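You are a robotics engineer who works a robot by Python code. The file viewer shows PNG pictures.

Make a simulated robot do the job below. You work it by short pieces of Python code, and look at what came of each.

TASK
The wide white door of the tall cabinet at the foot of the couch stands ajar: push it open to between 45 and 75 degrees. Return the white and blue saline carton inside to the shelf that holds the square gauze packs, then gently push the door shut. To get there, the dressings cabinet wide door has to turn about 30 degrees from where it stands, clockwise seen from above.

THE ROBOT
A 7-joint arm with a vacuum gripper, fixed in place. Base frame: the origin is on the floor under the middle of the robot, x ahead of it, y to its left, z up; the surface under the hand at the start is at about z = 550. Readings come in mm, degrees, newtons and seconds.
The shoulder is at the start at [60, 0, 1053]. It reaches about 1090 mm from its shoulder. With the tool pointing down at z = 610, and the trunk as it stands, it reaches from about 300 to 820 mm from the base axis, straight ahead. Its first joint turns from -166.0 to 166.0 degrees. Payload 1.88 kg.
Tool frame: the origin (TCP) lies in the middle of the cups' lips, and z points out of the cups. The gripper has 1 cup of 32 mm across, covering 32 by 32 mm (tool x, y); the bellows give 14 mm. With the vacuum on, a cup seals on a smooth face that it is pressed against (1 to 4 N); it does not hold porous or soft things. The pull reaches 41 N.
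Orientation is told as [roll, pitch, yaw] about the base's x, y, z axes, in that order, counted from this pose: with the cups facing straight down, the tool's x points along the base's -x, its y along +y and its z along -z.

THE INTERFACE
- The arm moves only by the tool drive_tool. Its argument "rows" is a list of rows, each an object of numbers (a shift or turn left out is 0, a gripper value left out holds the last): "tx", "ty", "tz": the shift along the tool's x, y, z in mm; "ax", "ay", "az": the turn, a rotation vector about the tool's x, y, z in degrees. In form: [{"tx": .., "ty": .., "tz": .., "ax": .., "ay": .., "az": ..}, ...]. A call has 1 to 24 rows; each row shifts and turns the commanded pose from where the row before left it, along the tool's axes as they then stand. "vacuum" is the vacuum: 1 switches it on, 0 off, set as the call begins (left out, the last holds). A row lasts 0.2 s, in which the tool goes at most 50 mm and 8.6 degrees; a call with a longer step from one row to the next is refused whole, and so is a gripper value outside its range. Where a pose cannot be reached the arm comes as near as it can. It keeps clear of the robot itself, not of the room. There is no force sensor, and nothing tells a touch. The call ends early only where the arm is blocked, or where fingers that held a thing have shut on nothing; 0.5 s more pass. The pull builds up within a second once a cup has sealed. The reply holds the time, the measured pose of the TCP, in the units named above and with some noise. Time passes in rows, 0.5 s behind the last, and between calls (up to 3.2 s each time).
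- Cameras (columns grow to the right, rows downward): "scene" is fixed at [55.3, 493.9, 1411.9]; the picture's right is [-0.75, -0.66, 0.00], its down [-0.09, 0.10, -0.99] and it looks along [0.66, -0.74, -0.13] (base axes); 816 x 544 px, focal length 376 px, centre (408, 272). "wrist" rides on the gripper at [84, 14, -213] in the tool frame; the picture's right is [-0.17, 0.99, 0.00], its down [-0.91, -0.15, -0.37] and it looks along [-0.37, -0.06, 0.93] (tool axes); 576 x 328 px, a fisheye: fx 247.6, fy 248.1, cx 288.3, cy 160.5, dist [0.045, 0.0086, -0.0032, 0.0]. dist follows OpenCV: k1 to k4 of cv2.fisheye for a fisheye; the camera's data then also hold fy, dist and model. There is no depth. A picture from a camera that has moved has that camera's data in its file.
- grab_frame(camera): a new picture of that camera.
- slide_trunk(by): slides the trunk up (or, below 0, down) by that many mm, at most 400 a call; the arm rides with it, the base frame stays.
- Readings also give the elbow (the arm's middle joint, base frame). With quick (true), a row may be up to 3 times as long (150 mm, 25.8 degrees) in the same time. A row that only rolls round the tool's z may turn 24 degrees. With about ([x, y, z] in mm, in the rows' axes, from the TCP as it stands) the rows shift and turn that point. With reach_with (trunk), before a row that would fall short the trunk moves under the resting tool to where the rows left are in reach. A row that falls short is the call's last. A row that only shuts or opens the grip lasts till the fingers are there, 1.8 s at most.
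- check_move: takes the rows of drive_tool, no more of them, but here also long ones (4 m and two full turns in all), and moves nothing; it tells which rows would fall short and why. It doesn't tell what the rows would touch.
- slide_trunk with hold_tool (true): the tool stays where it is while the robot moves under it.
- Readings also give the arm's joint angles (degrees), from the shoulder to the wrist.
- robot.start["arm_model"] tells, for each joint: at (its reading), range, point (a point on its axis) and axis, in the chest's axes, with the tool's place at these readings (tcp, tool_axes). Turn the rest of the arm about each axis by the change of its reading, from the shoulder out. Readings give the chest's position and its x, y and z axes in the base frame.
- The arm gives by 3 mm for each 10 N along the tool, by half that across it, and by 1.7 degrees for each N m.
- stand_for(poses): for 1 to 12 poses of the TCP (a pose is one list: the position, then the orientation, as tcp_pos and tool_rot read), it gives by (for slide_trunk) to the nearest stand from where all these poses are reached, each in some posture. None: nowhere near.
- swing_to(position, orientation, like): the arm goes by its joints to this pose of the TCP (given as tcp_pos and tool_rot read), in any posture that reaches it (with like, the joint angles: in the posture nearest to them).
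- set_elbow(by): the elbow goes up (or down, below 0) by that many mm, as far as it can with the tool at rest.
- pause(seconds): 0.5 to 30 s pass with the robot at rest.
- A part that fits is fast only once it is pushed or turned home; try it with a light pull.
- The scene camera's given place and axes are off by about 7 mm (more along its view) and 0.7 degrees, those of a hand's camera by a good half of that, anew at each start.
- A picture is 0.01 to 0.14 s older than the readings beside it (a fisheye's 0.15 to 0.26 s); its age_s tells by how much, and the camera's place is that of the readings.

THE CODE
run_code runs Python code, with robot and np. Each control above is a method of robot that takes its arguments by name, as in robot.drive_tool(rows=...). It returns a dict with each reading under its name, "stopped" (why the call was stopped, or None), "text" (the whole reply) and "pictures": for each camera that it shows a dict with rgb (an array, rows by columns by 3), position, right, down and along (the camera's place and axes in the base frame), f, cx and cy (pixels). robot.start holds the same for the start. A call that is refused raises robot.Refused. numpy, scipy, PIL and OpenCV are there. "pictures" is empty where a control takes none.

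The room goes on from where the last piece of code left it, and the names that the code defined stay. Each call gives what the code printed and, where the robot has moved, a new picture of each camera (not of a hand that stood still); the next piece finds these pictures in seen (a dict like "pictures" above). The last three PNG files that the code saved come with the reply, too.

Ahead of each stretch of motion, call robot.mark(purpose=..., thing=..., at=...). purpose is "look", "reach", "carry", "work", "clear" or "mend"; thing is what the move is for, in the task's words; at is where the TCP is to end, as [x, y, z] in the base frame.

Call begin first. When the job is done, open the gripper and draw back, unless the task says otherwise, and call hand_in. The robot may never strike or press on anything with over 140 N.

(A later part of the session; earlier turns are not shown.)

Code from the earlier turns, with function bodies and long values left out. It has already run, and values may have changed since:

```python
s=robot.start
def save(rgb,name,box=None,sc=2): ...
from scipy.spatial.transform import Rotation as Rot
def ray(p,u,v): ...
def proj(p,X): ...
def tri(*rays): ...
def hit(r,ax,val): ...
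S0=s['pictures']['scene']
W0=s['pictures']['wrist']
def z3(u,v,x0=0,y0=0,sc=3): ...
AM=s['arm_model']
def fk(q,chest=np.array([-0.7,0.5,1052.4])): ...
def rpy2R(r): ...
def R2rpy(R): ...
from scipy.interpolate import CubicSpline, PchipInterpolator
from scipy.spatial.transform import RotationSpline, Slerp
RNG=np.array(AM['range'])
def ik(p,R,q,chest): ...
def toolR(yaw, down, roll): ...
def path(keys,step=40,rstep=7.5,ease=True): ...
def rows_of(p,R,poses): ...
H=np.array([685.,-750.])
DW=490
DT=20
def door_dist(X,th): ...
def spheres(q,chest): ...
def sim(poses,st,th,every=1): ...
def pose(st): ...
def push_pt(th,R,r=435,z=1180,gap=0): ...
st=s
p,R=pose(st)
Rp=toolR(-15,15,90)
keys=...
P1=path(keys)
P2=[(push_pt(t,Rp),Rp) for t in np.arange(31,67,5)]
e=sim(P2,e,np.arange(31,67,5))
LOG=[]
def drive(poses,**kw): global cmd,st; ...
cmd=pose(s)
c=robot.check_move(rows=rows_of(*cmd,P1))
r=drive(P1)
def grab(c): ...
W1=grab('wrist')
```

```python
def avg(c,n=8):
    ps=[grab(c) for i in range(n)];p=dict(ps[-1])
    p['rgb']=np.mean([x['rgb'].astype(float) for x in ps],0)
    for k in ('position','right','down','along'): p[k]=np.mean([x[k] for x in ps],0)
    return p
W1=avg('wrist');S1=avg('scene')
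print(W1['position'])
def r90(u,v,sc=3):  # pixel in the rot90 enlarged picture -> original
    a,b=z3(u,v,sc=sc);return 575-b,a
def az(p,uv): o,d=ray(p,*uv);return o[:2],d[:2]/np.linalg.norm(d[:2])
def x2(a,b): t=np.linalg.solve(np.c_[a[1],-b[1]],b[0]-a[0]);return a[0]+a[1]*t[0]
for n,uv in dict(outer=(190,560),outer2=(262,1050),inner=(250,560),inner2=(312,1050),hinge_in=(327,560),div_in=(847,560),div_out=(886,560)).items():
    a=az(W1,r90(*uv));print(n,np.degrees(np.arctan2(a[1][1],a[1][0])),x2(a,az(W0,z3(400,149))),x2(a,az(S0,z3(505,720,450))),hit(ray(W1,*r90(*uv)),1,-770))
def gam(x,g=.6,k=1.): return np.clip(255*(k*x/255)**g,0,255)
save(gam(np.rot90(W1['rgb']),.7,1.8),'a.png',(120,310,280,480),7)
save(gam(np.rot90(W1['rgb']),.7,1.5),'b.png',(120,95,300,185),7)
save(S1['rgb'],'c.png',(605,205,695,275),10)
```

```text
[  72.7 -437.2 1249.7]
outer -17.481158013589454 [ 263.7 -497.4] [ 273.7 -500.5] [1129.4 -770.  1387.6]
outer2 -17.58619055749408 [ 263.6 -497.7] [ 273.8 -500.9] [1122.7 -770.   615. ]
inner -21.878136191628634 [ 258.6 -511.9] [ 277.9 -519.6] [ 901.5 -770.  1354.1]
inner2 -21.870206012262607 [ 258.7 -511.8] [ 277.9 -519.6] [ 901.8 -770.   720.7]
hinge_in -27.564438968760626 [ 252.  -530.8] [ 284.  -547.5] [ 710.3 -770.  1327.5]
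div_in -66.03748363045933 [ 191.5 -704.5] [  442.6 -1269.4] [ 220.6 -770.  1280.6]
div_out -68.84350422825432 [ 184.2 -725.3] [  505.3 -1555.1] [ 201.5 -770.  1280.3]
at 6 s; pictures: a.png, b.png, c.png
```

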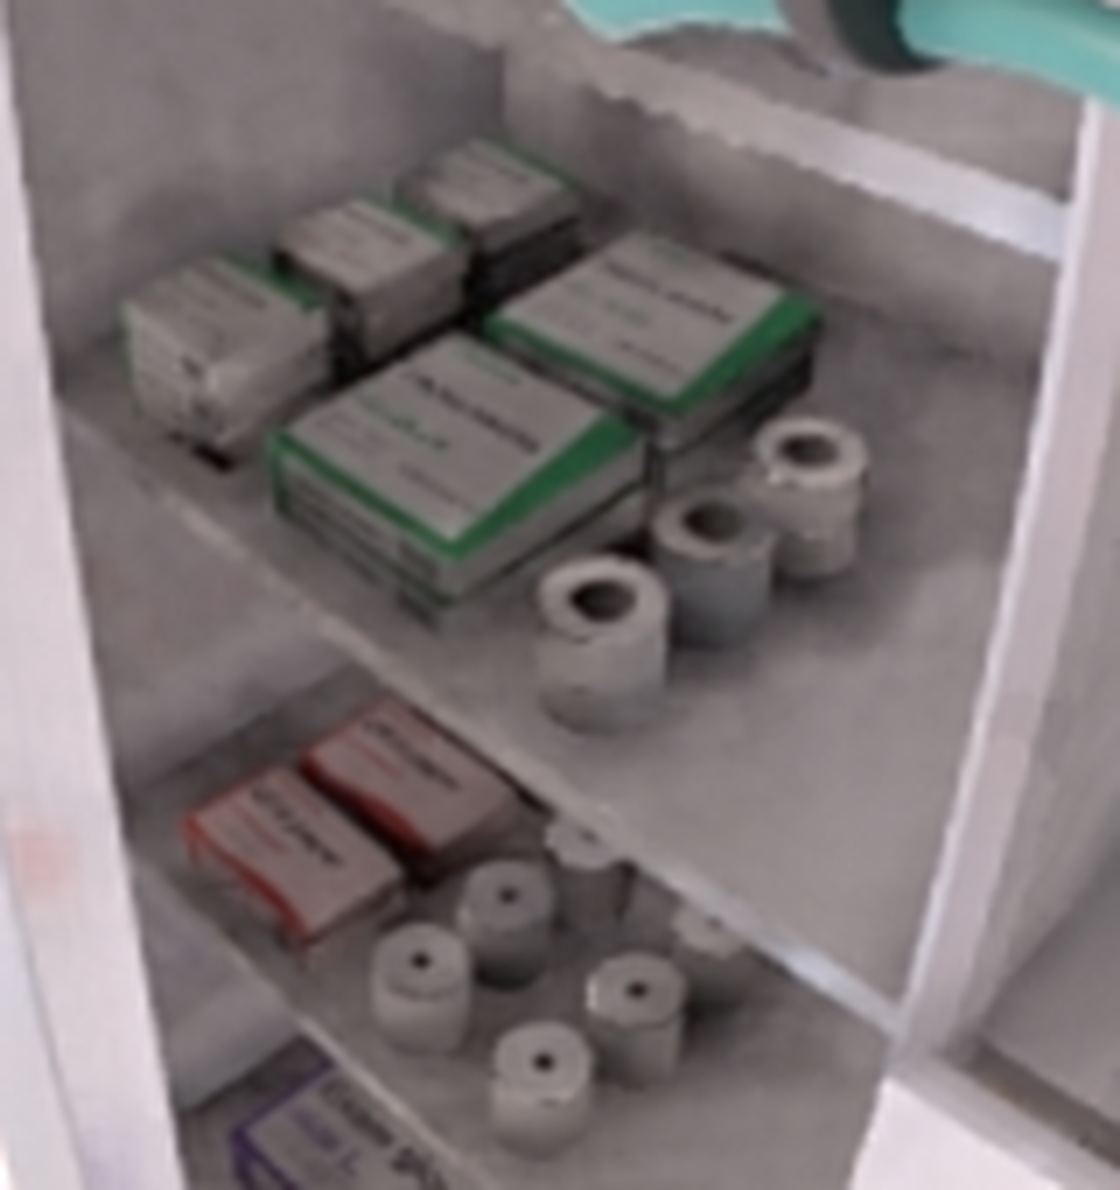

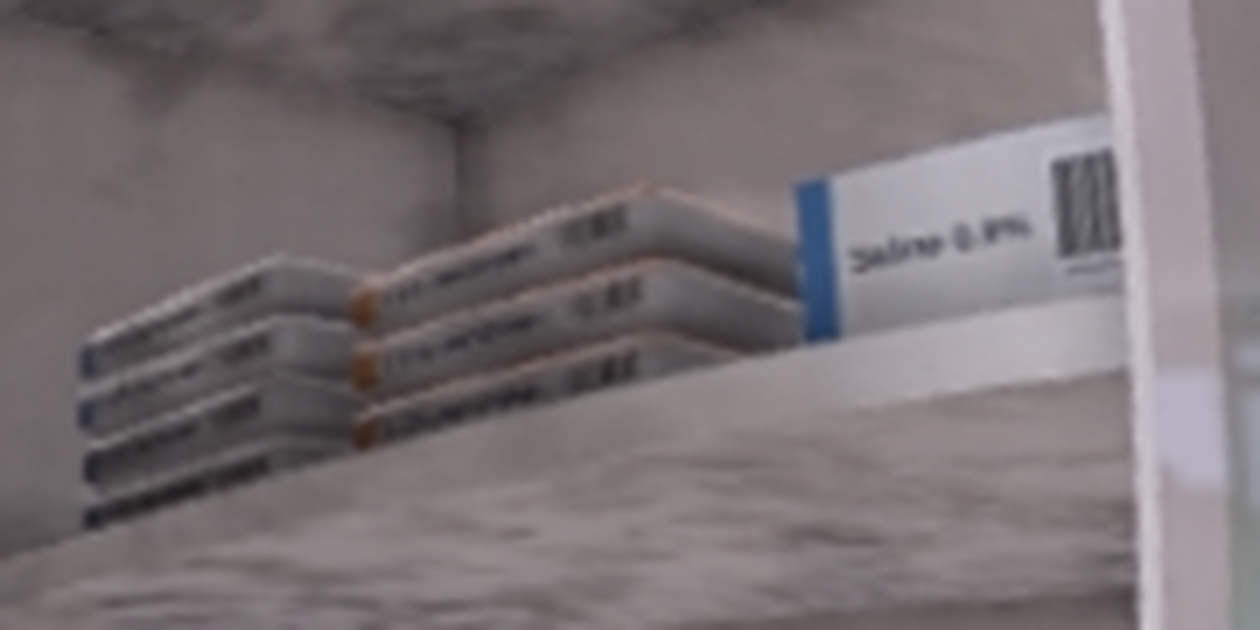

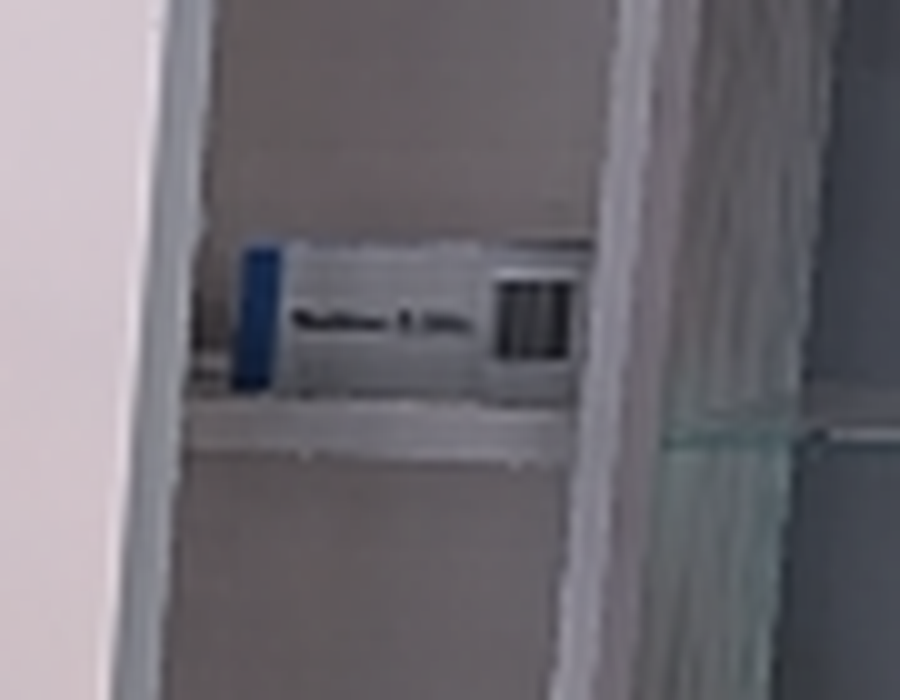

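```python
DT=17
ths=[31,32.2,33.8,35.8,38,40.3,42.6,44.9,47.2,49.4,51.5,53.4,55.1,56.6,57.9,58.9,59.6,60]
P2=[(push_pt(31,Rp,r=458,gap=29),Rp),(push_pt(31,Rp,r=443,gap=18),Rp),(push_pt(31,Rp,r=436,gap=8),Rp)]+[(push_pt(t,Rp),Rp) for t in ths]
robot.mark(purpose='work',thing='wide white door',at=[float(x) for x in P2[-1][0]])
r=drive(P2)
W2=avg('wrist');S2=avg('scene')
save(gam(np.rot90(W2['rgb']),.8,1.3),'a.png',None,3)
save(S2['rgb'],'b.png',(400,0,816,544),3)
```

```text
t: 10.9
tcp_pos: [446.2, -397.2, 1176.7]
tool_rot: [74.8, 0.2, -105.1]
joint angles: [72.4, -18.7, 24.3, 117.7, 77.3, 64.0, -47.5]
elbow: [56.7, 6.9, 1435.3]
joints allow a turn about the tool's z of: [220.0, -130.0]
trunk travel left (down, up): [-496.0, 94.0]
chest position: [-0.7, -1.0, 1052.3]
chest axes: [[1.0, 0.0, 0.0003], [0.0, 1.0, 0.0], [-0.0003, 0.0, 1.0]]
cmd [ 447.8 -396.5 1176.1] [  75.    0. -105.]
at 11 s; pictures: scene, wrist, a.png, b.png
```

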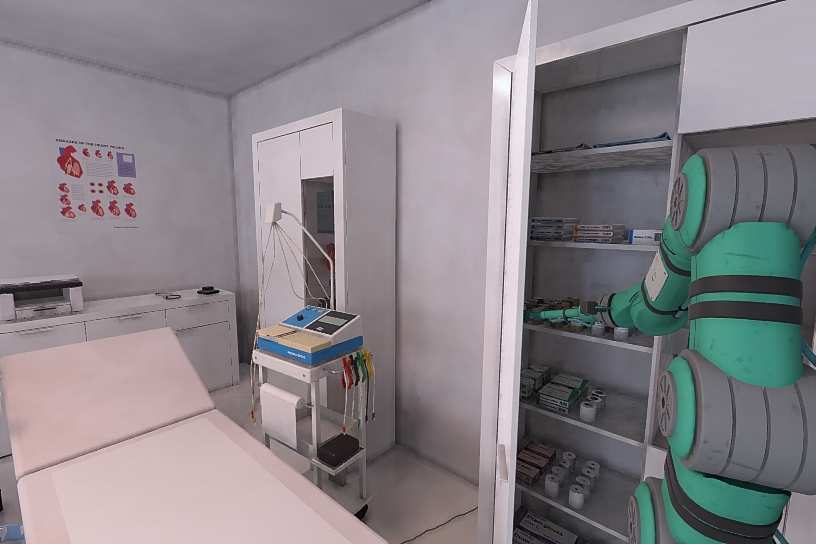

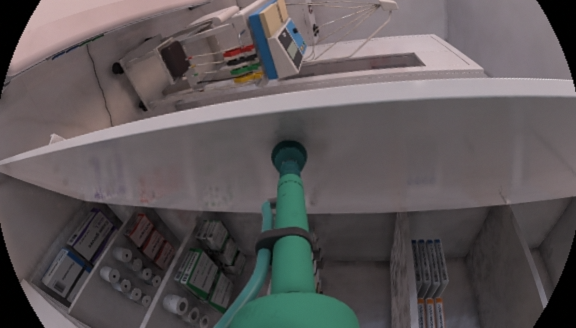

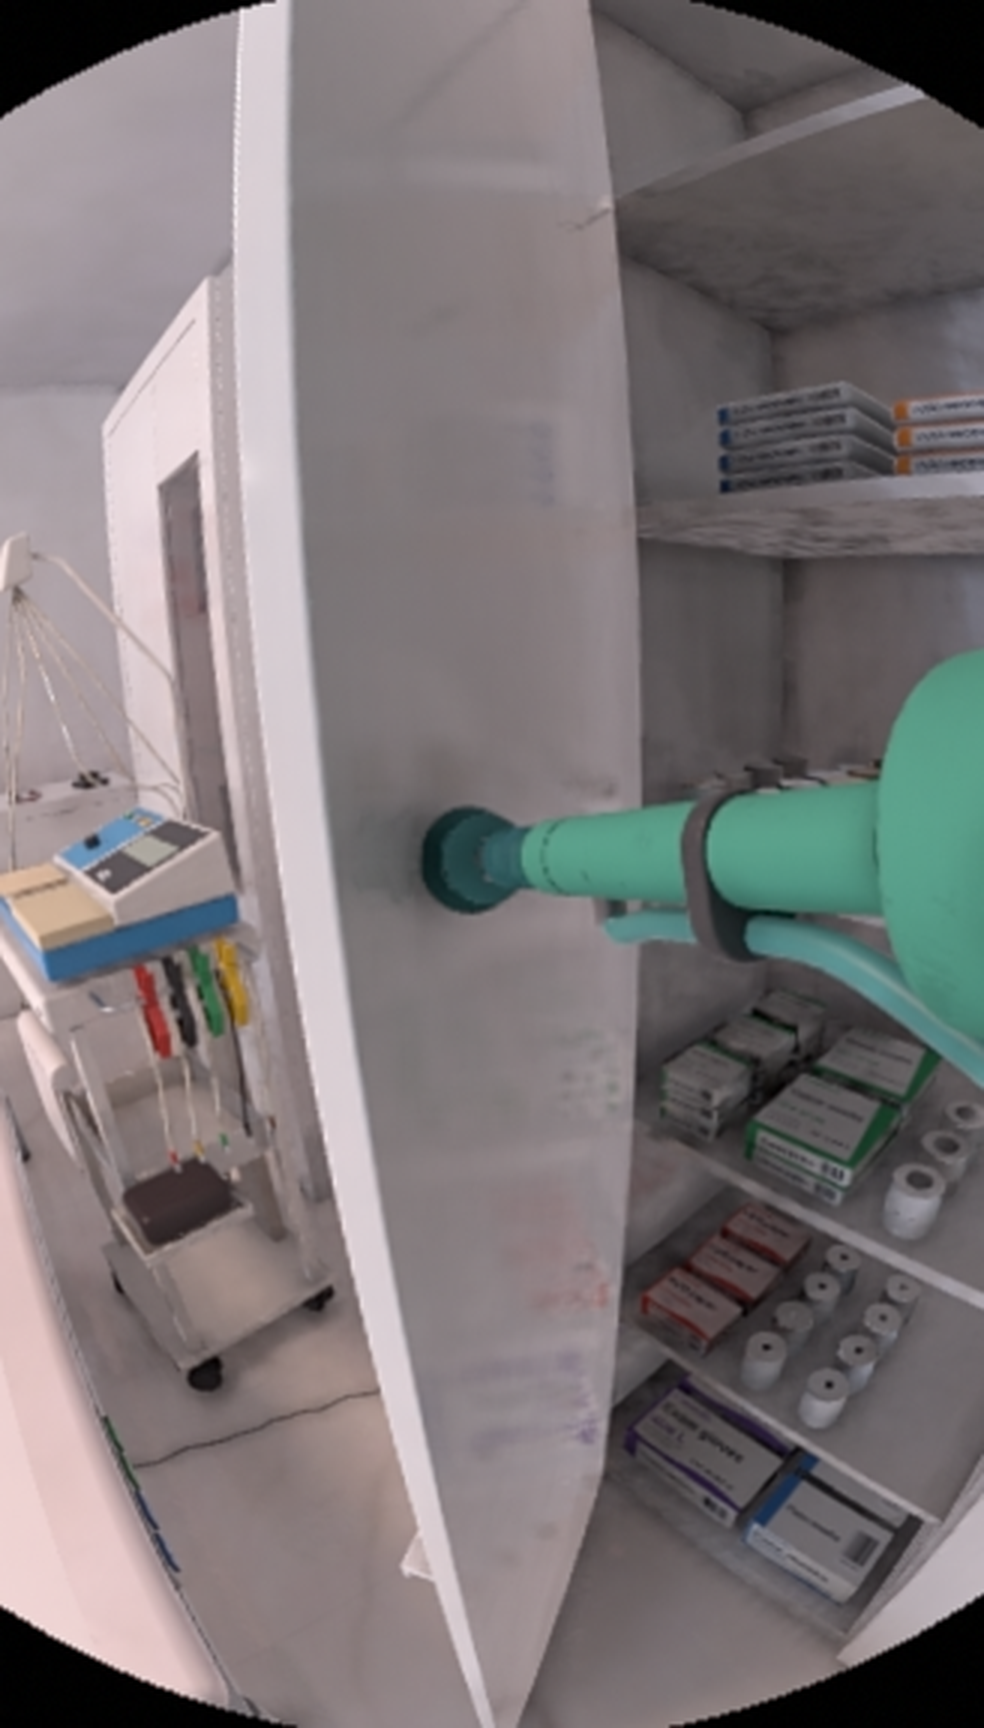

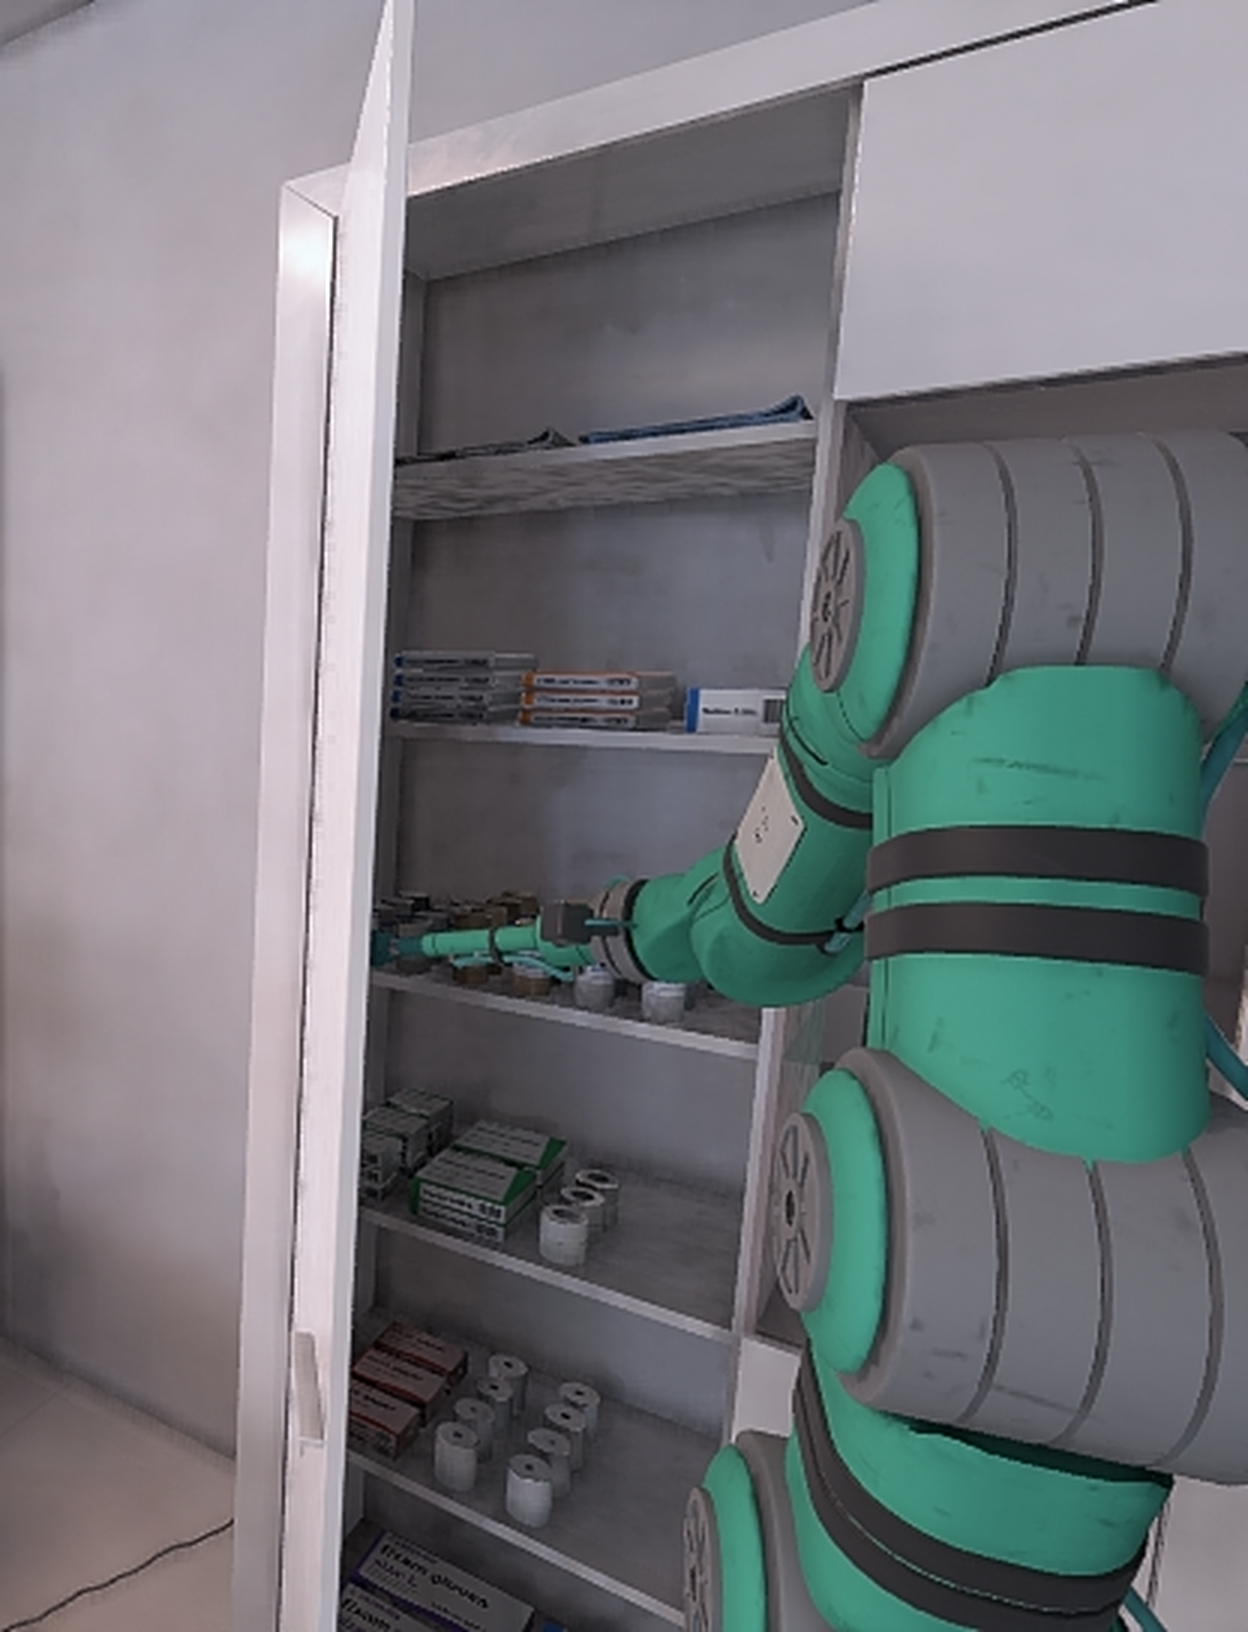

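```python
def r90(u,v,x0=0,y0=0,sc=3):
    a,b=z3(u,v,x0,y0,sc);return 575-b,a
E=x2(az(W2,r90(246,560)),az(S2,z3(366,700,400)));print('edge',E,np.degrees(np.arctan2(E[1]-H[1],H[0]-E[0])),np.linalg.norm(E-H))
print('edge inner',x2(az(W2,r90(305,560)),az(S2,z3(385,700,400))))
print('hinge inner',x2(az(W2,r90(638,560)),az(W1,r90(327,560))))
print('carton TL',tri(ray(W1,*r90(795,183,120,95,7)),ray(S1,*z3(243,246,605,205,10))))
print('barcode TL',tri(ray(W1,*r90(1052,160,120,95,7)),ray(S1,*z3(498,281,605,205,10))))
print('barcode BL',tri(ray(W1,*r90(1058,257,120,95,7)),ray(S1,*z3(493,358,605,205,10))))
print('roll top',tri(ray(W1,*r90(603,598,120,310,7)),ray(W2,*r90(918,1181)),ray(S2,*z3(564,1214,400))))
print('roll top w',tri(ray(W1,*r90(603,598,120,310,7)),ray(W2,*r90(918,1181))))
print('gauze corner',tri(ray(W1,*r90(450,560,120,310,7)),ray(W2,*r90(851,1166)),ray(S2,*z3(507,1205,400))))
print('orange TL',tri(ray(W1,*r90(352,293,120,95,7)),ray(W2,*r90(894,402)),ray(S2,*z3(526,672,400))),tri(ray(W1,*r90(352,293,120,95,7)),ray(W2,*r90(894,402))))
print('shelf/div low',tri(ray(W1,*r90(895,1008,120,310,7)),ray(S2,*z3(728,1329,400))))
print('shelf/div mid',tri(ray(W1,*r90(1070,205,120,310,7)),ray(S2,*z3(757,1044,400))))
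print('shelf/div up',tri(ray(W1,*r90(1124,292,120,95,7)),ray(S1,*z3(580,405,605,205,10))))
for y in (-765,-775,-785):
  print(y,'low shelf edge',hit(ray(W1,*r90(895,1008,120,310,7)),1,y),hit(ray(W2,*r90(980,1291)),1,y),hit(ray(W2,*r90(720,1172)),1,y),hit(ray(S2,*z3(728,1329,400)),1,y),hit(ray(S2,*z3(400,1217,400)),1,y))
  print(y,'up shelf edge',hit(ray(W1,*r90(1124,292,120,95,7)),1,y),hit(ray(W1,*r90(400,440,120,95,7)),1,y),hit(ray(W2,*r90(980,473)),1,y),hit(ray(S1,*z3(580,405,605,205,10)),1,y))
for uv in [(243,246),(232,392),(595,250),(582,398)]: print(hit(ray(S1,*z3(*uv,605,205,10)),1,-790))
```

```text
edge [ 434.2 -327.7] 59.28978299480712 491.1679181080271
edge inner [ 423.1 -336.9]
hinge inner [ 670.8 -749.4]
carton TL (array([ 306.4, -781.2, 1391.5]), [3.2, 3.2])
barcode TL (array([ 240.9, -778.8, 1382.2]), [3.3, 3.3])
barcode BL (array([ 240.5, -777.6, 1360.5]), [3.2, 3.2])
roll top (array([ 393.5, -813.3,  796.7]), [1.1, 2.9, 3.9])
roll top w (array([ 389.8, -810.1,  800. ]), [0.0, 0.0])
gauze corner (array([ 449.4, -789.2,  798.5]), [2.7, 2.7, 2.6])
orange TL (array([ 465.5, -788.3, 1405.3]), [0.7, 1.4, 0.8]) (array([ 466.9, -790.2, 1406.4]), [0.8, 0.8])
shelf/div low (array([ 223.8, -770.7,  747.1]), [2.7, 2.7])
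shelf/div mid (array([ 224.8, -781.9, 1043.6]), [0.1, 0.1])
shelf/div up (array([ 218.1, -762.5, 1347.5]), [1.4, 1.4])
-765 low shelf edge [ 218.7 -765.   754.8] [ 298.7 -765.   757.4] [ 567.9 -765.   743.3] [ 225.6 -765.   751. ] [ 566.5 -765.   754.4]
-765 up shelf edge [ 218.2 -765.  1349.1] [ 423. -765. 1349.] [ 402.1 -765.  1348.3] [ 219.5 -765.  1346.4]
-775 low shelf edge [ 223.2 -775.   739.7] [ 299.2 -775.   747.6] [ 573.7 -775.   733.2] [ 227.  -775.   745.7] [ 570.5 -775.   749.2]
-775 up shelf edge [ 222.6 -775.  1352.1] [ 433.7 -775.  1352. ] [ 404.7 -775.  1350.3] [ 220.8 -775.  1345.9]
-785 low shelf edge [ 227.6 -785.   724.6] [ 299.7 -785.   737.9] [ 579.6 -785.   723.2] [ 228.3 -785.   740.5] [ 574.6 -785.   743.9]
-785 up shelf edge [ 227.  -785.  1355.1] [ 444.4 -785.  1355. ] [ 407.2 -785.  1352.3] [ 222.1 -785.  1345.4]
[ 310.4 -790.  1389. ]
[ 310.3 -790.  1345.4]
[ 222.5 -790.  1389. ]
[ 222.4 -790.  1347.2]
at 11 s; pictures: none, as the robot has not moved
```

```python
ch=np.array(st['chest position']);q0=np.array(st['joint angles'])
for roll in (0,45,90):
    Rg=toolR(-90,0,roll)
    for seed in ([62,0,18,92,70,-35,-30],[62,0,18,92,-130,35,100]):
        q1,e=ik(np.array([265,-720,1370.]),Rg,seed,ch);print(roll,q1,e)
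Rg=toolR(-90,0,0)
q1,e=ik(np.array([265,-720,1370.]),Rg,[62,-3,18,92,70,-35,-30],ch)
PJ=[fk(q0+(q1-q0)*t,ch)[:2] for t in np.linspace(0,1,21)[1:]]
e=sim(PJ,st,59.3)
PP=path([(np.array([265,-720,1370.]),Rg),(np.array([290,-600,1330.]),Rg),(np.array([290,-600,830.]),Rg),(np.array([290,-800,772.]),Rg)],step=100)
sim(PP,{'joint angles':q1,'chest position':ch},59.3)
print(robot.check_move(rows=rows_of(*cmd,PJ+[(np.array([290,-600,1330.]),Rg),(np.array([290,-600,830.]),Rg),(np.array([290,-800,772.]),Rg)]))['text'])
```

```text
0 [ 63.5 -16.5  46.6  69.4  79.9 -32.6 118.9] 0.08947842555361521
0 [  63.5    5.7    1.5   99.6 -129.2   36.   -65.3] 0.1753685485305698
45 [ 63.5 -11.6  36.3  77.3  76.  -33.5  78.9] 0.08611358224507532
45 [ 62.4 -39.8  95.    2.  -74.9  37.9 172. ] 268.7050164868555
90 [ 63.5  -7.3  27.5  83.5  73.5 -34.3  37.3] 0.062481741192216944
90 [ 63.4 -28.6  76.7  41.9 -97.8  30.8 172. ] 0.2749725063483967
0 [ 443.4 -419.1 1171.5] [ 72.  -17.1  22.9 116.8  77.8  59.2 -39.8] e0 shaft 6 elbow [  59.2   -2.4 1435.7]
1 [ 440.  -440.1 1167.6] [ 71.5 -15.6  21.5 115.8  78.4  54.4 -32.1] e0 shaft 19 elbow [  61.    -7.7 1437. ]
2 [ 435.5 -461.4 1165.4] [ 71.1 -14.1  20.2 114.9  79.1  49.6 -24.5] e0 shaft 34 elbow [  62.8  -12.9 1438.2]
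3 [ 430.2 -483.  1164.8] [ 70.6 -12.6  18.9 114.   80.   44.7 -17. ] e0 shaft 50 elbow [  64.7  -17.9 1439.2]
4 [ 423.9 -504.6 1166. ] [ 70.2 -11.2  17.5 113.1  81.   39.9  -9.6] e0 shaft 66 elbow [  66.6  -22.7 1440.1]
5 [ 416.9 -526.1 1169. ] [ 69.7  -9.8  16.2 112.2  82.3  35.   -2.5] e0 cam 81 elbow [  68.5  -27.3 1440.9]
6 [ 409.1 -547.3 1173.7] [ 69.3  -8.5  15.  111.3  84.   30.1   4.3] e0 cam 82 elbow [  70.4  -31.8 1441.5]
7 [ 400.6 -567.9 1180.2] [ 68.8  -7.2  13.8 110.3  86.3  25.3  10.6] e0 cam 86 elbow [  72.3  -36.1 1442. ]
8 [ 391.4 -587.9 1188.5] [ 68.4  -6.1  12.9 109.2  89.4  20.5  16. ] e0 cam 94 elbow [  74.3  -40.2 1442.2]
9 [ 381.7 -607.1 1198.4] [ 67.9  -5.3  12.6 107.8  94.   15.8  19.9] e0 cam 102 elbow [  76.2  -44.  1442. ]
10 [ 371.4 -625.3 1210. ] [ 67.5  -5.4  13.9 105.5 101.   11.1  21.3] e0 cam 112 elbow [  77.9  -47.3 1440.6]
11 [ 360.6 -642.2 1223.1] [ 67.   -8.   20.  100.2 111.9   6.6  19. ] e0 cam 122 elbow [  79.3  -49.5 1435. ]
12 [ 349.4 -657.9 1237.7] [ 66.6 -15.   34.6  89.2 122.8   1.5  16.7] e0 cam 132 elbow [  79.6  -49.2 1418.1]
13 [ 337.9 -672.1 1253.6] [ 66.2 -22.9  51.2  75.5 127.2  -4.3  21.2] e0 cam 143 elbow [  79.8  -48.7 1391.4]
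14 [ 326.1 -684.7 1270.8] [ 65.7 -28.5  64.4  63.1 126.5  -9.9  30.4] e0 fore 144 elbow [  81.1  -50.5 1364.5]
15 [ 314.1 -695.5 1289.1] [ 65.3 -31.7  73.8  52.7 124.3 -14.9  40.7] e0 fore 140 elbow [  83.3  -54.4 1342.2]
16 [ 301.9 -704.6 1308.3] [ 64.8 -33.3  80.9  43.6 121.5 -19.5  51.1] e0 fore 136 elbow [  86.3  -59.7 1323.1]
17 [ 289.6 -711.7 1328.3] [ 64.4 -33.7  86.3  35.4 118.6 -23.8  61.5] e0 fore 133 elbow [  89.9  -65.8 1306.8]
18 [ 277.3 -716.9 1348.9] [ 63.9 -33.3  90.6  27.8 115.8 -27.9  71.6] e0 fore 129 elbow [  93.8  -72.5 1292.7]
19 [ 265. -720. 1370.] [ 63.5 -32.3  93.8  20.9 113.  -31.9  81.4] e0 fore 125 elbow [  97.9  -79.4 1280.3]
0 [ 274.5 -674.6 1362. ] [ 59.6 -23.5  49.2  75.3  81.5 -37.3 120.6] e0 fore 101 elbow [  80.5  -38.2 1396.2]
1 [ 290.  -600.  1321.4] [ 51.7 -34.5  55.   85.4  83.3 -47.7 127.2] e0 body 84 elbow [  55.3    3.2 1388.2]
2 [ 290.  -600.  1227.2] [ 51.7 -36.6  66.   87.5  74.2 -53.2 143.4] e0 body 84 elbow [  67.5  -12.3 1365.3]
3 [ 290. -600. 1133.] [ 51.7 -35.   76.5  86.6  68.3 -60.6 157.9] e0 body 84 elbow [  88.2  -38.4 1337.7]
4 [ 290.  -600.  1038.9] [ 51.7 -29.3  86.4  81.6  65.4 -69.1 170.4] e0 body 84 elbow [ 115.2  -72.6 1300.3]
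5 [ 290.  -600.   944.7] [ 51.6 -21.4  95.   69.8  65.1 -76.3 172. ] e53 body 74 elbow [ 139.1 -102.5 1255.6]
6 [ 290.  -600.   850.5] [ 51.2  -4.6  95.   57.9  66.7 -84.5 172. ] e114 fore 53 elbow [ 173.  -143.2 1209.8]
7 [ 290.  -660.7  794.1] [ 56.4  15.1  95.   36.3  60.4 -80.3 172. ] e109 fore 67 elbow [ 183.1 -188.1 1139.3]
8 [ 290.  -753.1  776.2] [ 62.5  35.   95.    7.8  51.9 -66.  172. ] e53 fore 118 elbow [ 169.9 -214.5 1057.4]
9 [ 290. -800.  772.] [ 64.9  45.5  89.9   2.   49.  -60.3 172. ] e17 fore 137 elbow [ 166.2 -230.  1022.9]
would fall short: row 21, 22, 23 (row 21: the arm would meet the robot's body; short by 107.0 mm and 0.0 degrees; another posture of the arm reaches the last pose; with reach_with the robot looks for a place from which the rows are in reach)
at 11 s; pictures: scene, wrist
```

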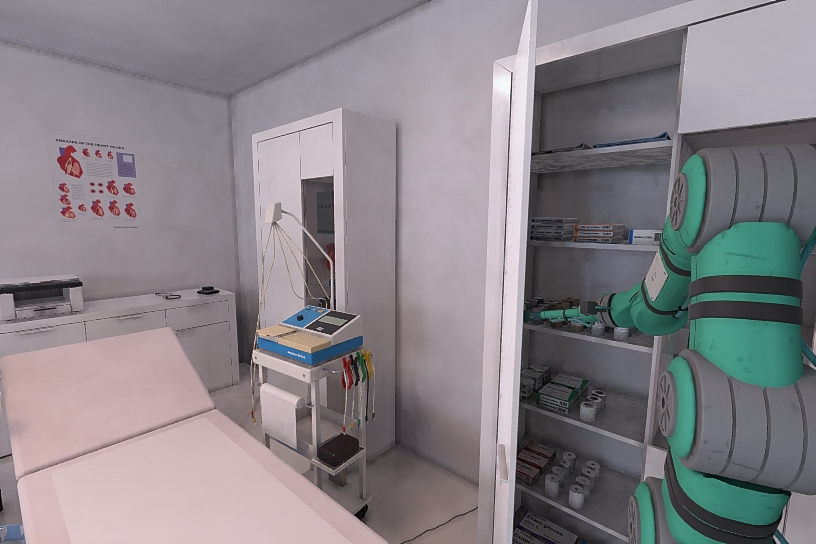

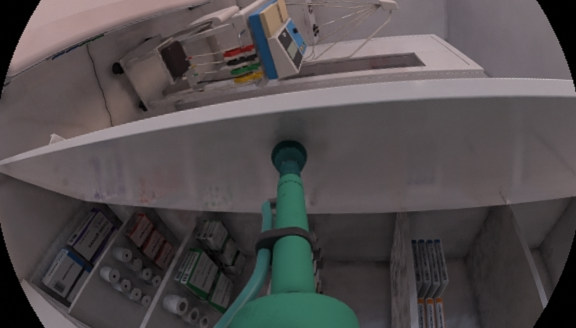

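```python
Rg=toolR(-90,0,90)
pre=np.array([265,-700,1370.])
q1,e=ik(pre,Rg,[63,-7,24,88,73,-34,37],ch);print(q1,e,R2rpy(Rg))
def simj(q0,q1,ch,th,n=12):
    for t in np.linspace(0,1,n+1):
        q=q0+(q1-q0)*t;S=spheres(q,ch)
        d=door_dist(np.array([x[1] for x in S]),th)-np.array([x[2] for x in S]);j=d.argmin()
        print('%.2f'%t,fk(q,ch)[0],S[j][0],'%.0f'%d[j])
simj(q0,q1,ch,59.3)
PP=path([(np.array([265,-780,1370.]),Rg),(np.array([270,-610,1370.]),Rg),(np.array([275,-610,830.]),Rg),(np.array([290,-800,772.]),Rg)],step=100)
e=sim(PP,{'joint angles':q1,'chest position':ch},59.3)
print(robot.stand_for(poses=[[265,-785,1370,90,0,180],[270,-610,1380,90,0,180],[275,-610,800,90,0,180],[290,-800,770,90,0,180]]))
```

```text
[ 62.3  -8.5  24.4  88.8  73.4 -36.   38.7] 0.16411222106579657 [ 90.   0. 180.]
0.00 [ 445.9 -398.7 1177. ] shaft -7
0.08 [ 439.8 -428.6 1164.2] shaft 14
0.17 [ 430.7 -460.2 1156.2] shaft 38
0.25 [ 419.  -492.9 1153.7] shaft 64
0.33 [ 405.1 -525.9 1156.8] cam 82
0.42 [ 389.4 -558.2 1165.8] cam 75
0.50 [ 372.3 -589.1 1180.5] cam 74
0.58 [ 354.4 -617.7 1200.9] cam 78
0.67 [ 336.  -643.2 1226.5] cam 83
0.75 [ 317.4 -664.8 1256.9] cam 89
0.83 [ 299.2 -681.8 1291.4] cam 94
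0.92 [ 281.5 -693.7 1329.4] cam 99
1.00 [ 264.9 -699.9 1369.9] cam 103
0 [ 266.2 -734.2 1370. ] [ 64.1  -3.4  23.5  83.8  72.3 -33.8  38.2] e0 cam 119 elbow [  99.8  -85.7 1423.4]
1 [ 268.6 -642.7 1370. ] [ 58.  -15.9  25.   96.3  77.6 -40.8  37.9] e0 cam 71 elbow [  67.5  -15.1 1433.1]
2 [ 271.4 -610.  1311.3] [ 54.9 -21.1  31.3 103.1  73.2 -48.   49.4] e0 cam 52 elbow [  60.5   -3.6 1426.1]
3 [ 271.9 -610.  1219.7] [ 54.9 -20.5  40.7 105.5  65.3 -56.5  66.4] e0 cam 51 elbow [  79.8  -31.1 1411. ]
4 [ 272.3 -610.  1128.1] [ 54.8 -16.6  50.  104.8  61.7 -66.8  81. ] e0 cam 51 elbow [ 108.3  -71.4 1386.7]
5 [ 272.7 -610.  1036.6] [ 54.8  -9.5  59.1 100.2  61.2 -77.6  93.3] e0 cam 51 elbow [ 141.8 -118.7 1347.1]
6 [ 273.2 -610.   945. ] [ 54.7   0.4  67.4  91.7  62.6 -87.3 103.3] e0 cam 50 elbow [ 174.5 -164.6 1289.6]
7 [ 274.3 -610.   853.5] [ 54.6  13.3  73.7  79.8  64.7 -94.9 110.8] e0 cam 49 elbow [ 201.4 -201.5 1216.9]
8 [ 279.9 -665.3  795.9] [ 58.3  28.8  70.5  65.9  60.1 -92.5 109.7] e0 cam 73 elbow [ 208.6 -243.8 1155.6]
9 [ 286.6 -754.6  777.2] [ 63.   42.6  60.5  54.3  52.7 -82.9 103.1] e0 cam 112 elbow [ 203.4 -285.2 1115.2]
10 [ 290. -800.  772.] [ 64.9  49.7  54.6  48.4  49.6 -77.3  99.4] e0 fore0 125 elbow [ 200.7 -303.5 1093.9]
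{'stopped': None, 'text': 'by: 0.0', 'by': 0.0, 'pictures': {}}
at 11 s; pictures: scene, wrist
```

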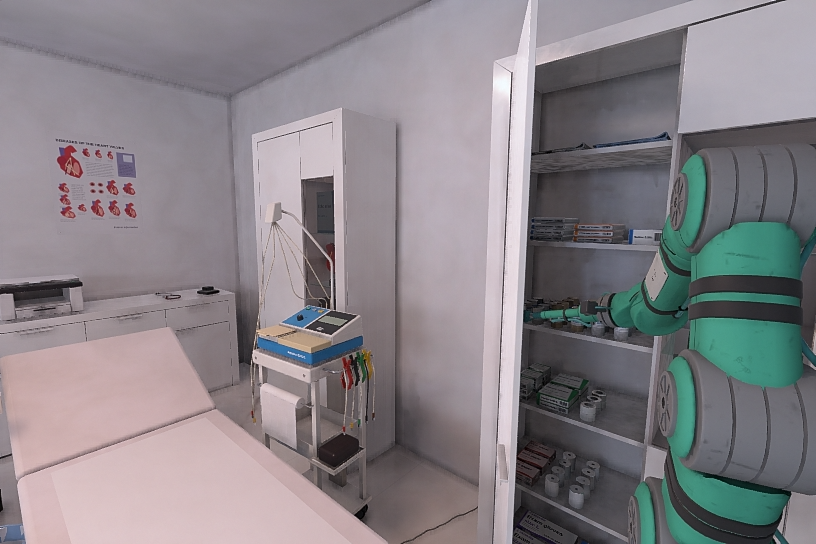

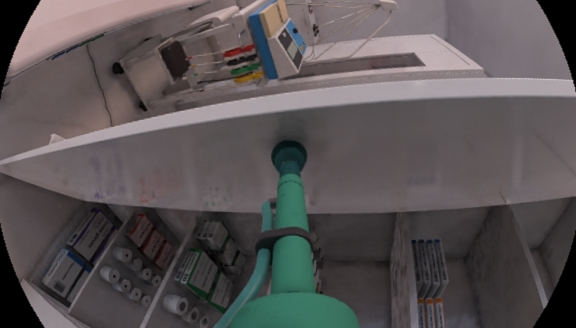

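```python
robot.mark(purpose='reach',thing='white and blue saline carton',at=[265,-700,1370])
st=robot.swing_to(position=[265,-700,1370],orientation=[90,0,180],like=[float(x) for x in q1]);print(st['text'])
cmd=(pre,Rg)
W3=avg('wrist');S3=avg('scene')
save(gam(np.rot90(W3['rgb']),.8,1.2),'a.png',None,3)
save(np.rot90(W3['rgb']),'b.png',(60,230,220,340),8)
save(S3['rgb'],'c.png',(595,205,695,275),10)
```

```text
t: 15.2
tcp_pos: [265.6, -701.1, 1369.4]
tool_rot: [89.7, 0.1, 179.9]
joint angles: [62.4, -9.7, 27.2, 86.5, 74.7, -35.7, 37.3]
elbow: [89.2, -57.7, 1422.9]
trunk travel left (down, up): [-496.0, 94.0]
chest position: [-0.1, -0.5, 1052.0]
chest axes: [[1.0, 0.0, 0.0001], [0.0, 1.0, 0.0003], [-0.0001, -0.0003, 1.0]]
at 15 s; pictures: scene, wrist, a.png, b.png, c.png
```

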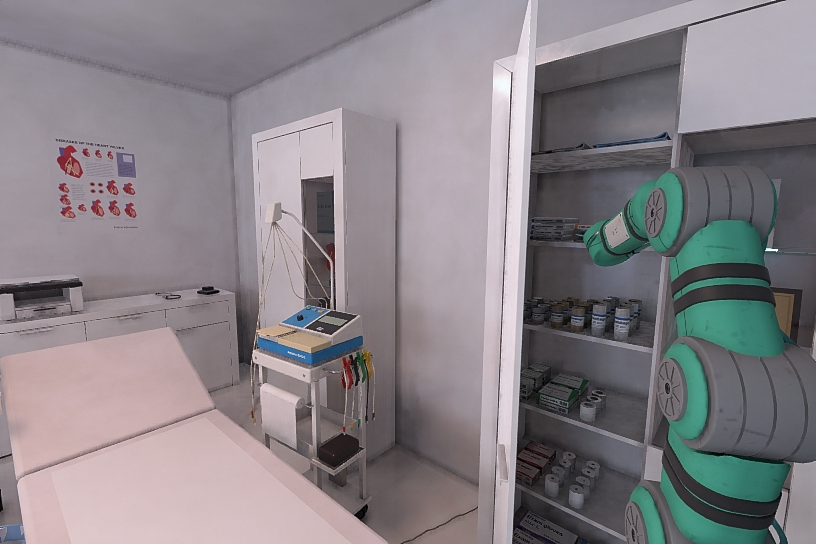

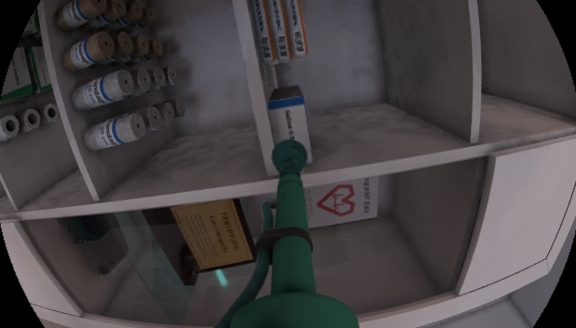

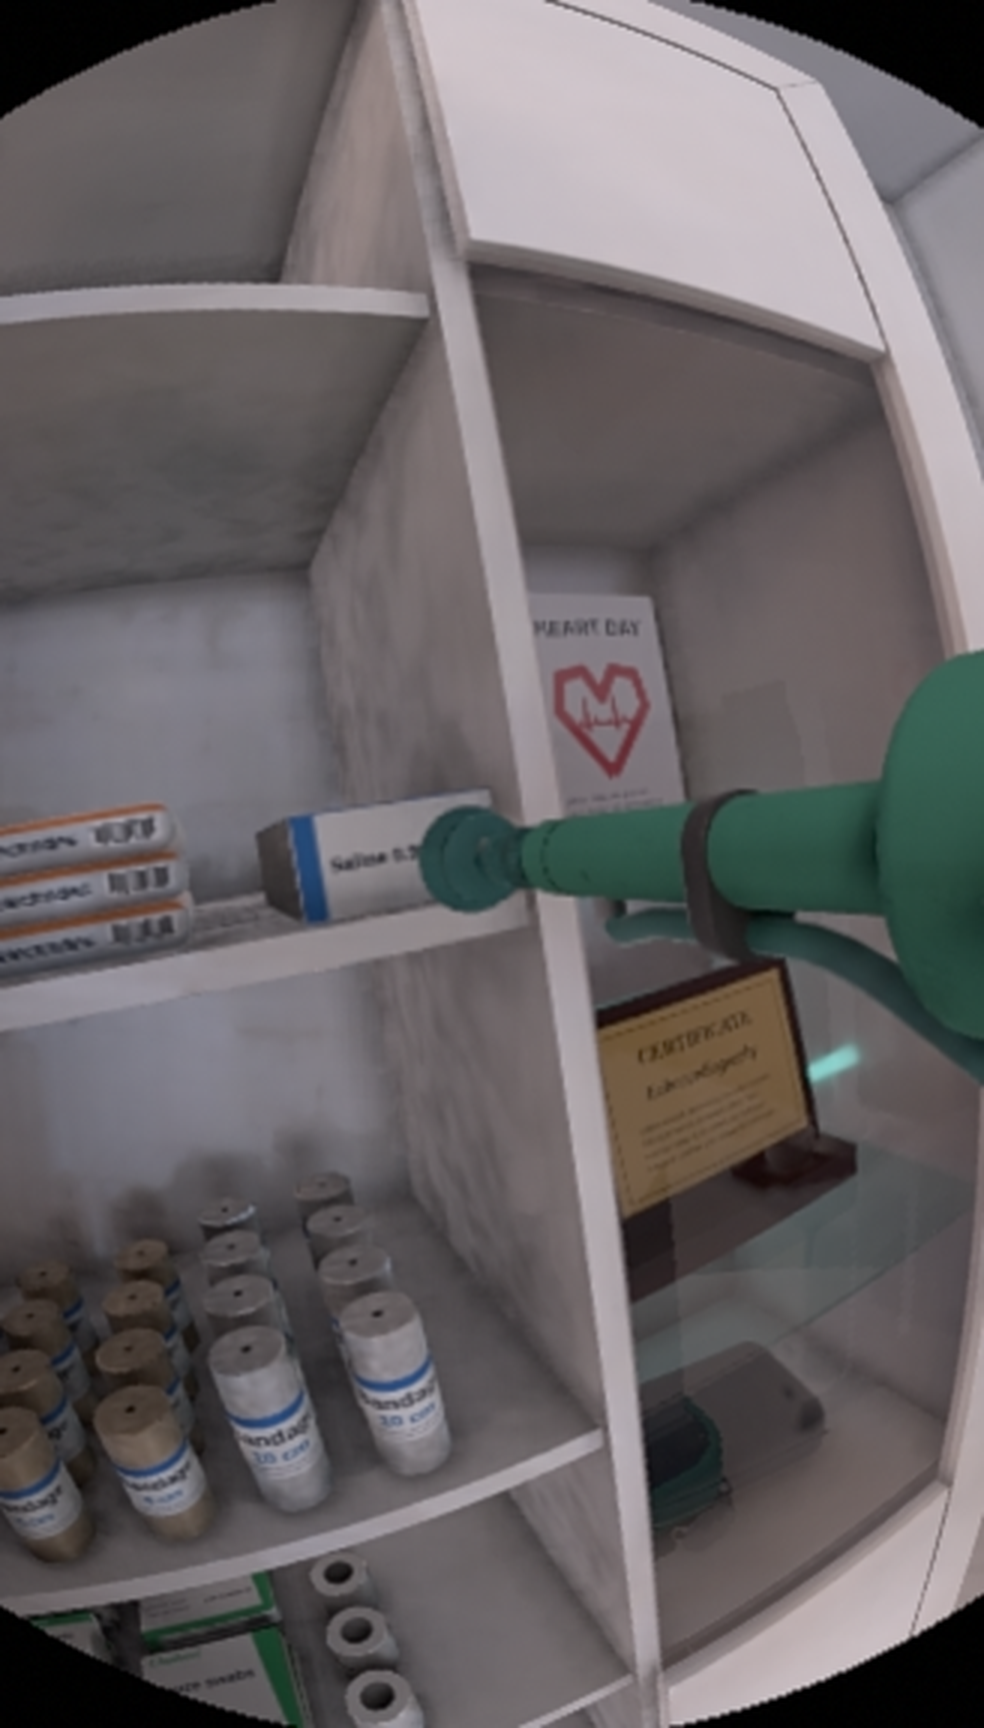

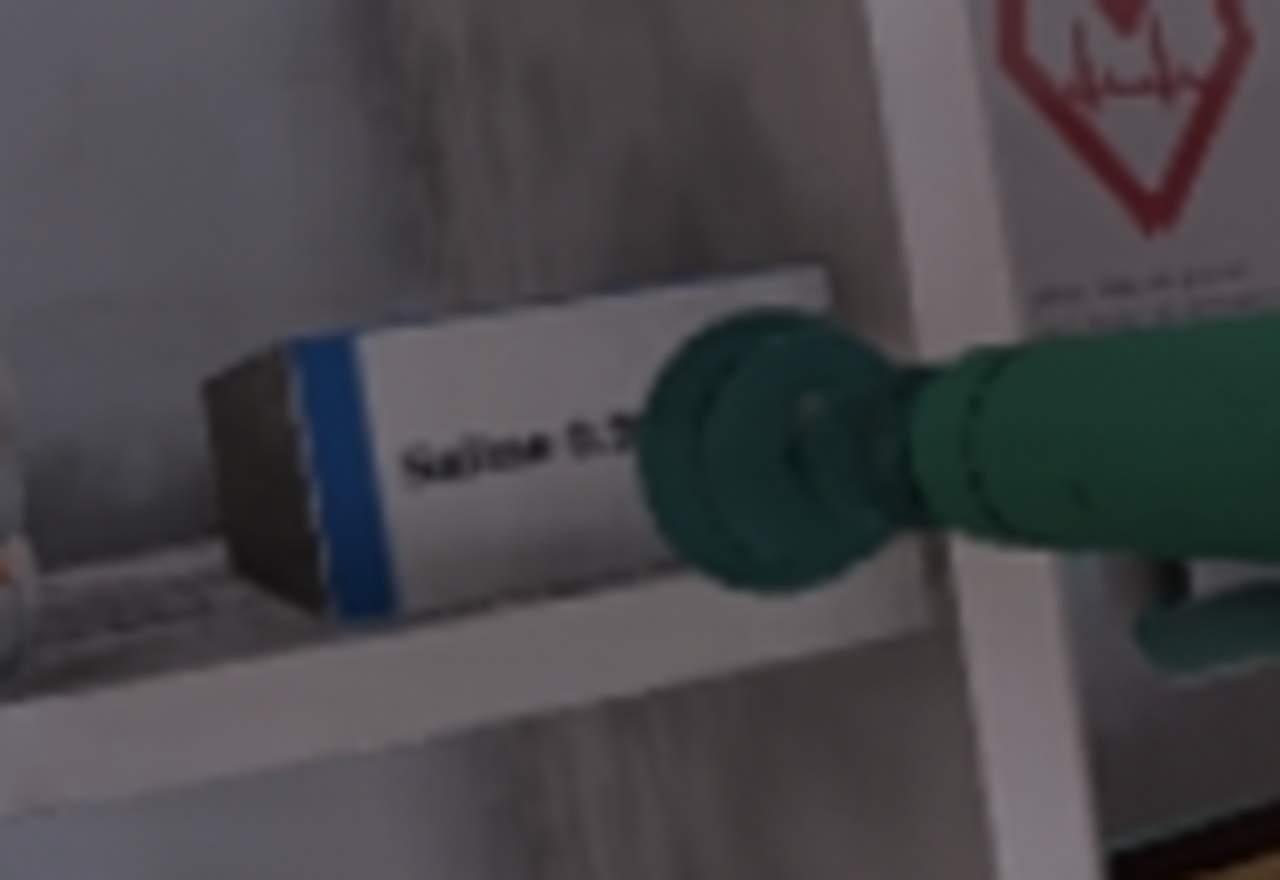

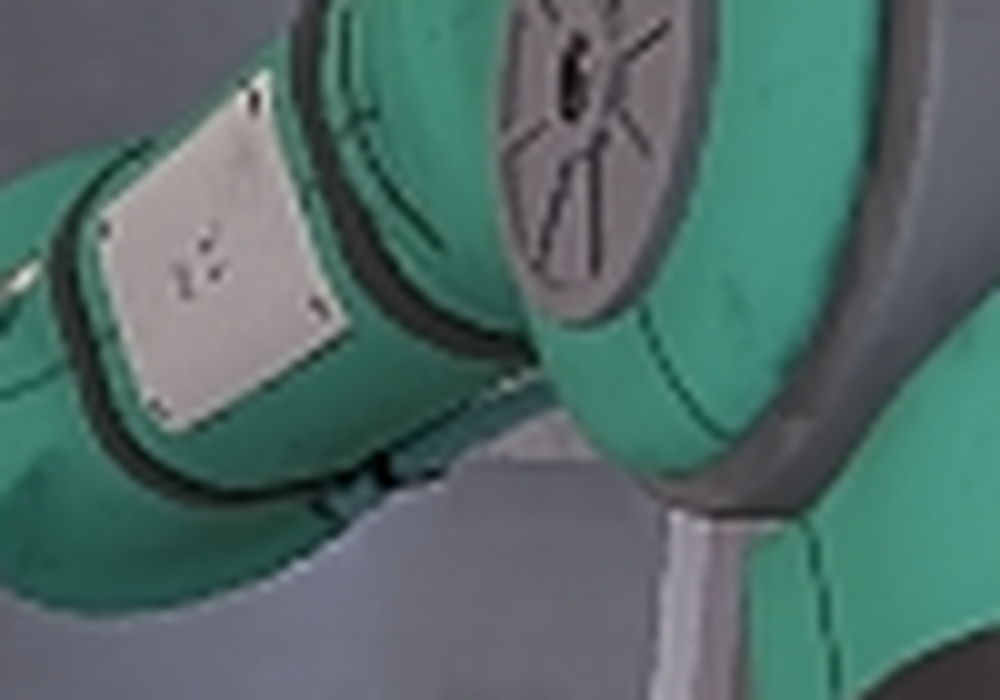

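```python
def b3(u,v): return ray(W3,*r90(u,v,60,230,8))
print(W3['position'])
print('cup pred',proj(W3,pose(st)[0]),'obs',r90(778,450,60,230,8),hit(b3(778,450),1,-699))
print('TL',tri(b3(289,340),ray(W1,*r90(795,183,120,95,7))))
print('TL blue',tri(b3(354,333),ray(W1,*r90(829,177,120,95,7))))
print('shelf under/div',tri(b3(925,630),ray(W1,*r90(1128,372,120,95,7))))
print('orange TR',tri(ray(W3,*r90(160,803)),ray(W1,*r90(645,185,120,95,7))))
print('roll',tri(ray(W3,*r90(378,1696)),ray(W1,*r90(603,598,120,310,7)),ray(W2,*r90(918,1181))))
for y in (-775,-780):
    print(y,[hit(b3(*uv),1,y) for uv in [(289,340),(334,622),(824,265),(660,570)]])
print('rear',hit(b3(203,385),0,306),hit(b3(230,567),0,306))
print('div front',x2(az(W3,r90(900,250,60,230,8)),az(W1,r90(860,560))),x2(az(W3,r90(1008,250,60,230,8)),az(W1,r90(886,560))))
print('low shelf edge',tri(ray(W3,*r90(628,1677)),ray(S2,*z3(728,1329,400))),hit(ray(W3,*r90(628,1677)),1,-772),hit(ray(W3,*r90(600,1431)),1,-772),hit(b3(10,710),1,-772))
```

```text
[ 351.  -487.  1384.2]
cup pred [[288.4 160.1]] obs (289.1875, 156.8125) [ 269.5 -699.  1370.8]
TL (array([ 309.9, -789.4, 1395.9]), [1.2, 1.2])
TL blue (array([ 300. , -789. , 1395.2]), [1.0, 1.0])
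shelf under/div (array([ 221.4, -771.5, 1334.3]), [0.5, 0.5])
orange TR (array([ 360.2, -796.3, 1409.8]), [1.0, 1.0])
roll (array([ 393.5, -814.4,  795.3]), [2.8, 0.3, 2.8])
-775 [array([ 312.4, -775. , 1394.3]), array([ 312.8, -775. , 1352.9]), array([ 227.7, -775. , 1393.6]), array([ 262.4, -775. , 1351.2])]
-780 [array([ 311.7, -780. , 1394.5]), array([ 312.1, -780. , 1352.3]), array([ 225.6, -780. , 1393.7]), array([ 260.8, -780. , 1350.6])]
rear [ 306.  -999.8 1394.3] [  306.  -1011.4  1346.5]
div front [ 215.3 -772.7] [ 199.8 -765.7]
low shelf edge (array([ 225.5, -766.5,  750.3]), [0.3, 0.3]) [ 222.8 -772.   738.2] [ 220.4 -772.  1044.7] [ 361.  -772.  1349.6]
at 15 s; pictures: none, as the robot has not moved
```

```python
robot.mark(purpose='reach',thing='white and blue saline carton',at=[265,-790,1372])
P=[(np.array([265,y,z]),Rg) for y,z in [(-712,1370.5),(-732,1371.3),(-751,1372),(-765,1372),(-774,1372),(-780,1372),(-784,1372),(-787,1372),(-790,1372)]]
r=drive(P,vacuum=1)
W4=avg('wrist')
save(np.rot90(W4['rgb']),'b.png',(60,230,220,340),8)
```

```text
t: 17.4
tcp_pos: [264.0, -787.4, 1372.5]
tool_rot: [89.6, 0.1, 179.9]
joint angles: [67.1, 4.7, 22.8, 73.4, 74.5, -29.1, 32.6]
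elbow: [115.7, -129.8, 1409.0]
joints allow a turn about the tool's z of: [190.0, -210.0]
trunk travel left (down, up): [-496.0, 94.0]
chest position: [-0.3, 2.8, 1052.8]
chest axes: [[1.0, 0.0, 0.0], [0.0, 1.0, -0.0022], [0.0, 0.0022, 1.0]]
cmd [ 265 -790 1372] [ 90.   0. 180.]
at 17 s; pictures: scene, wrist, b.png
```

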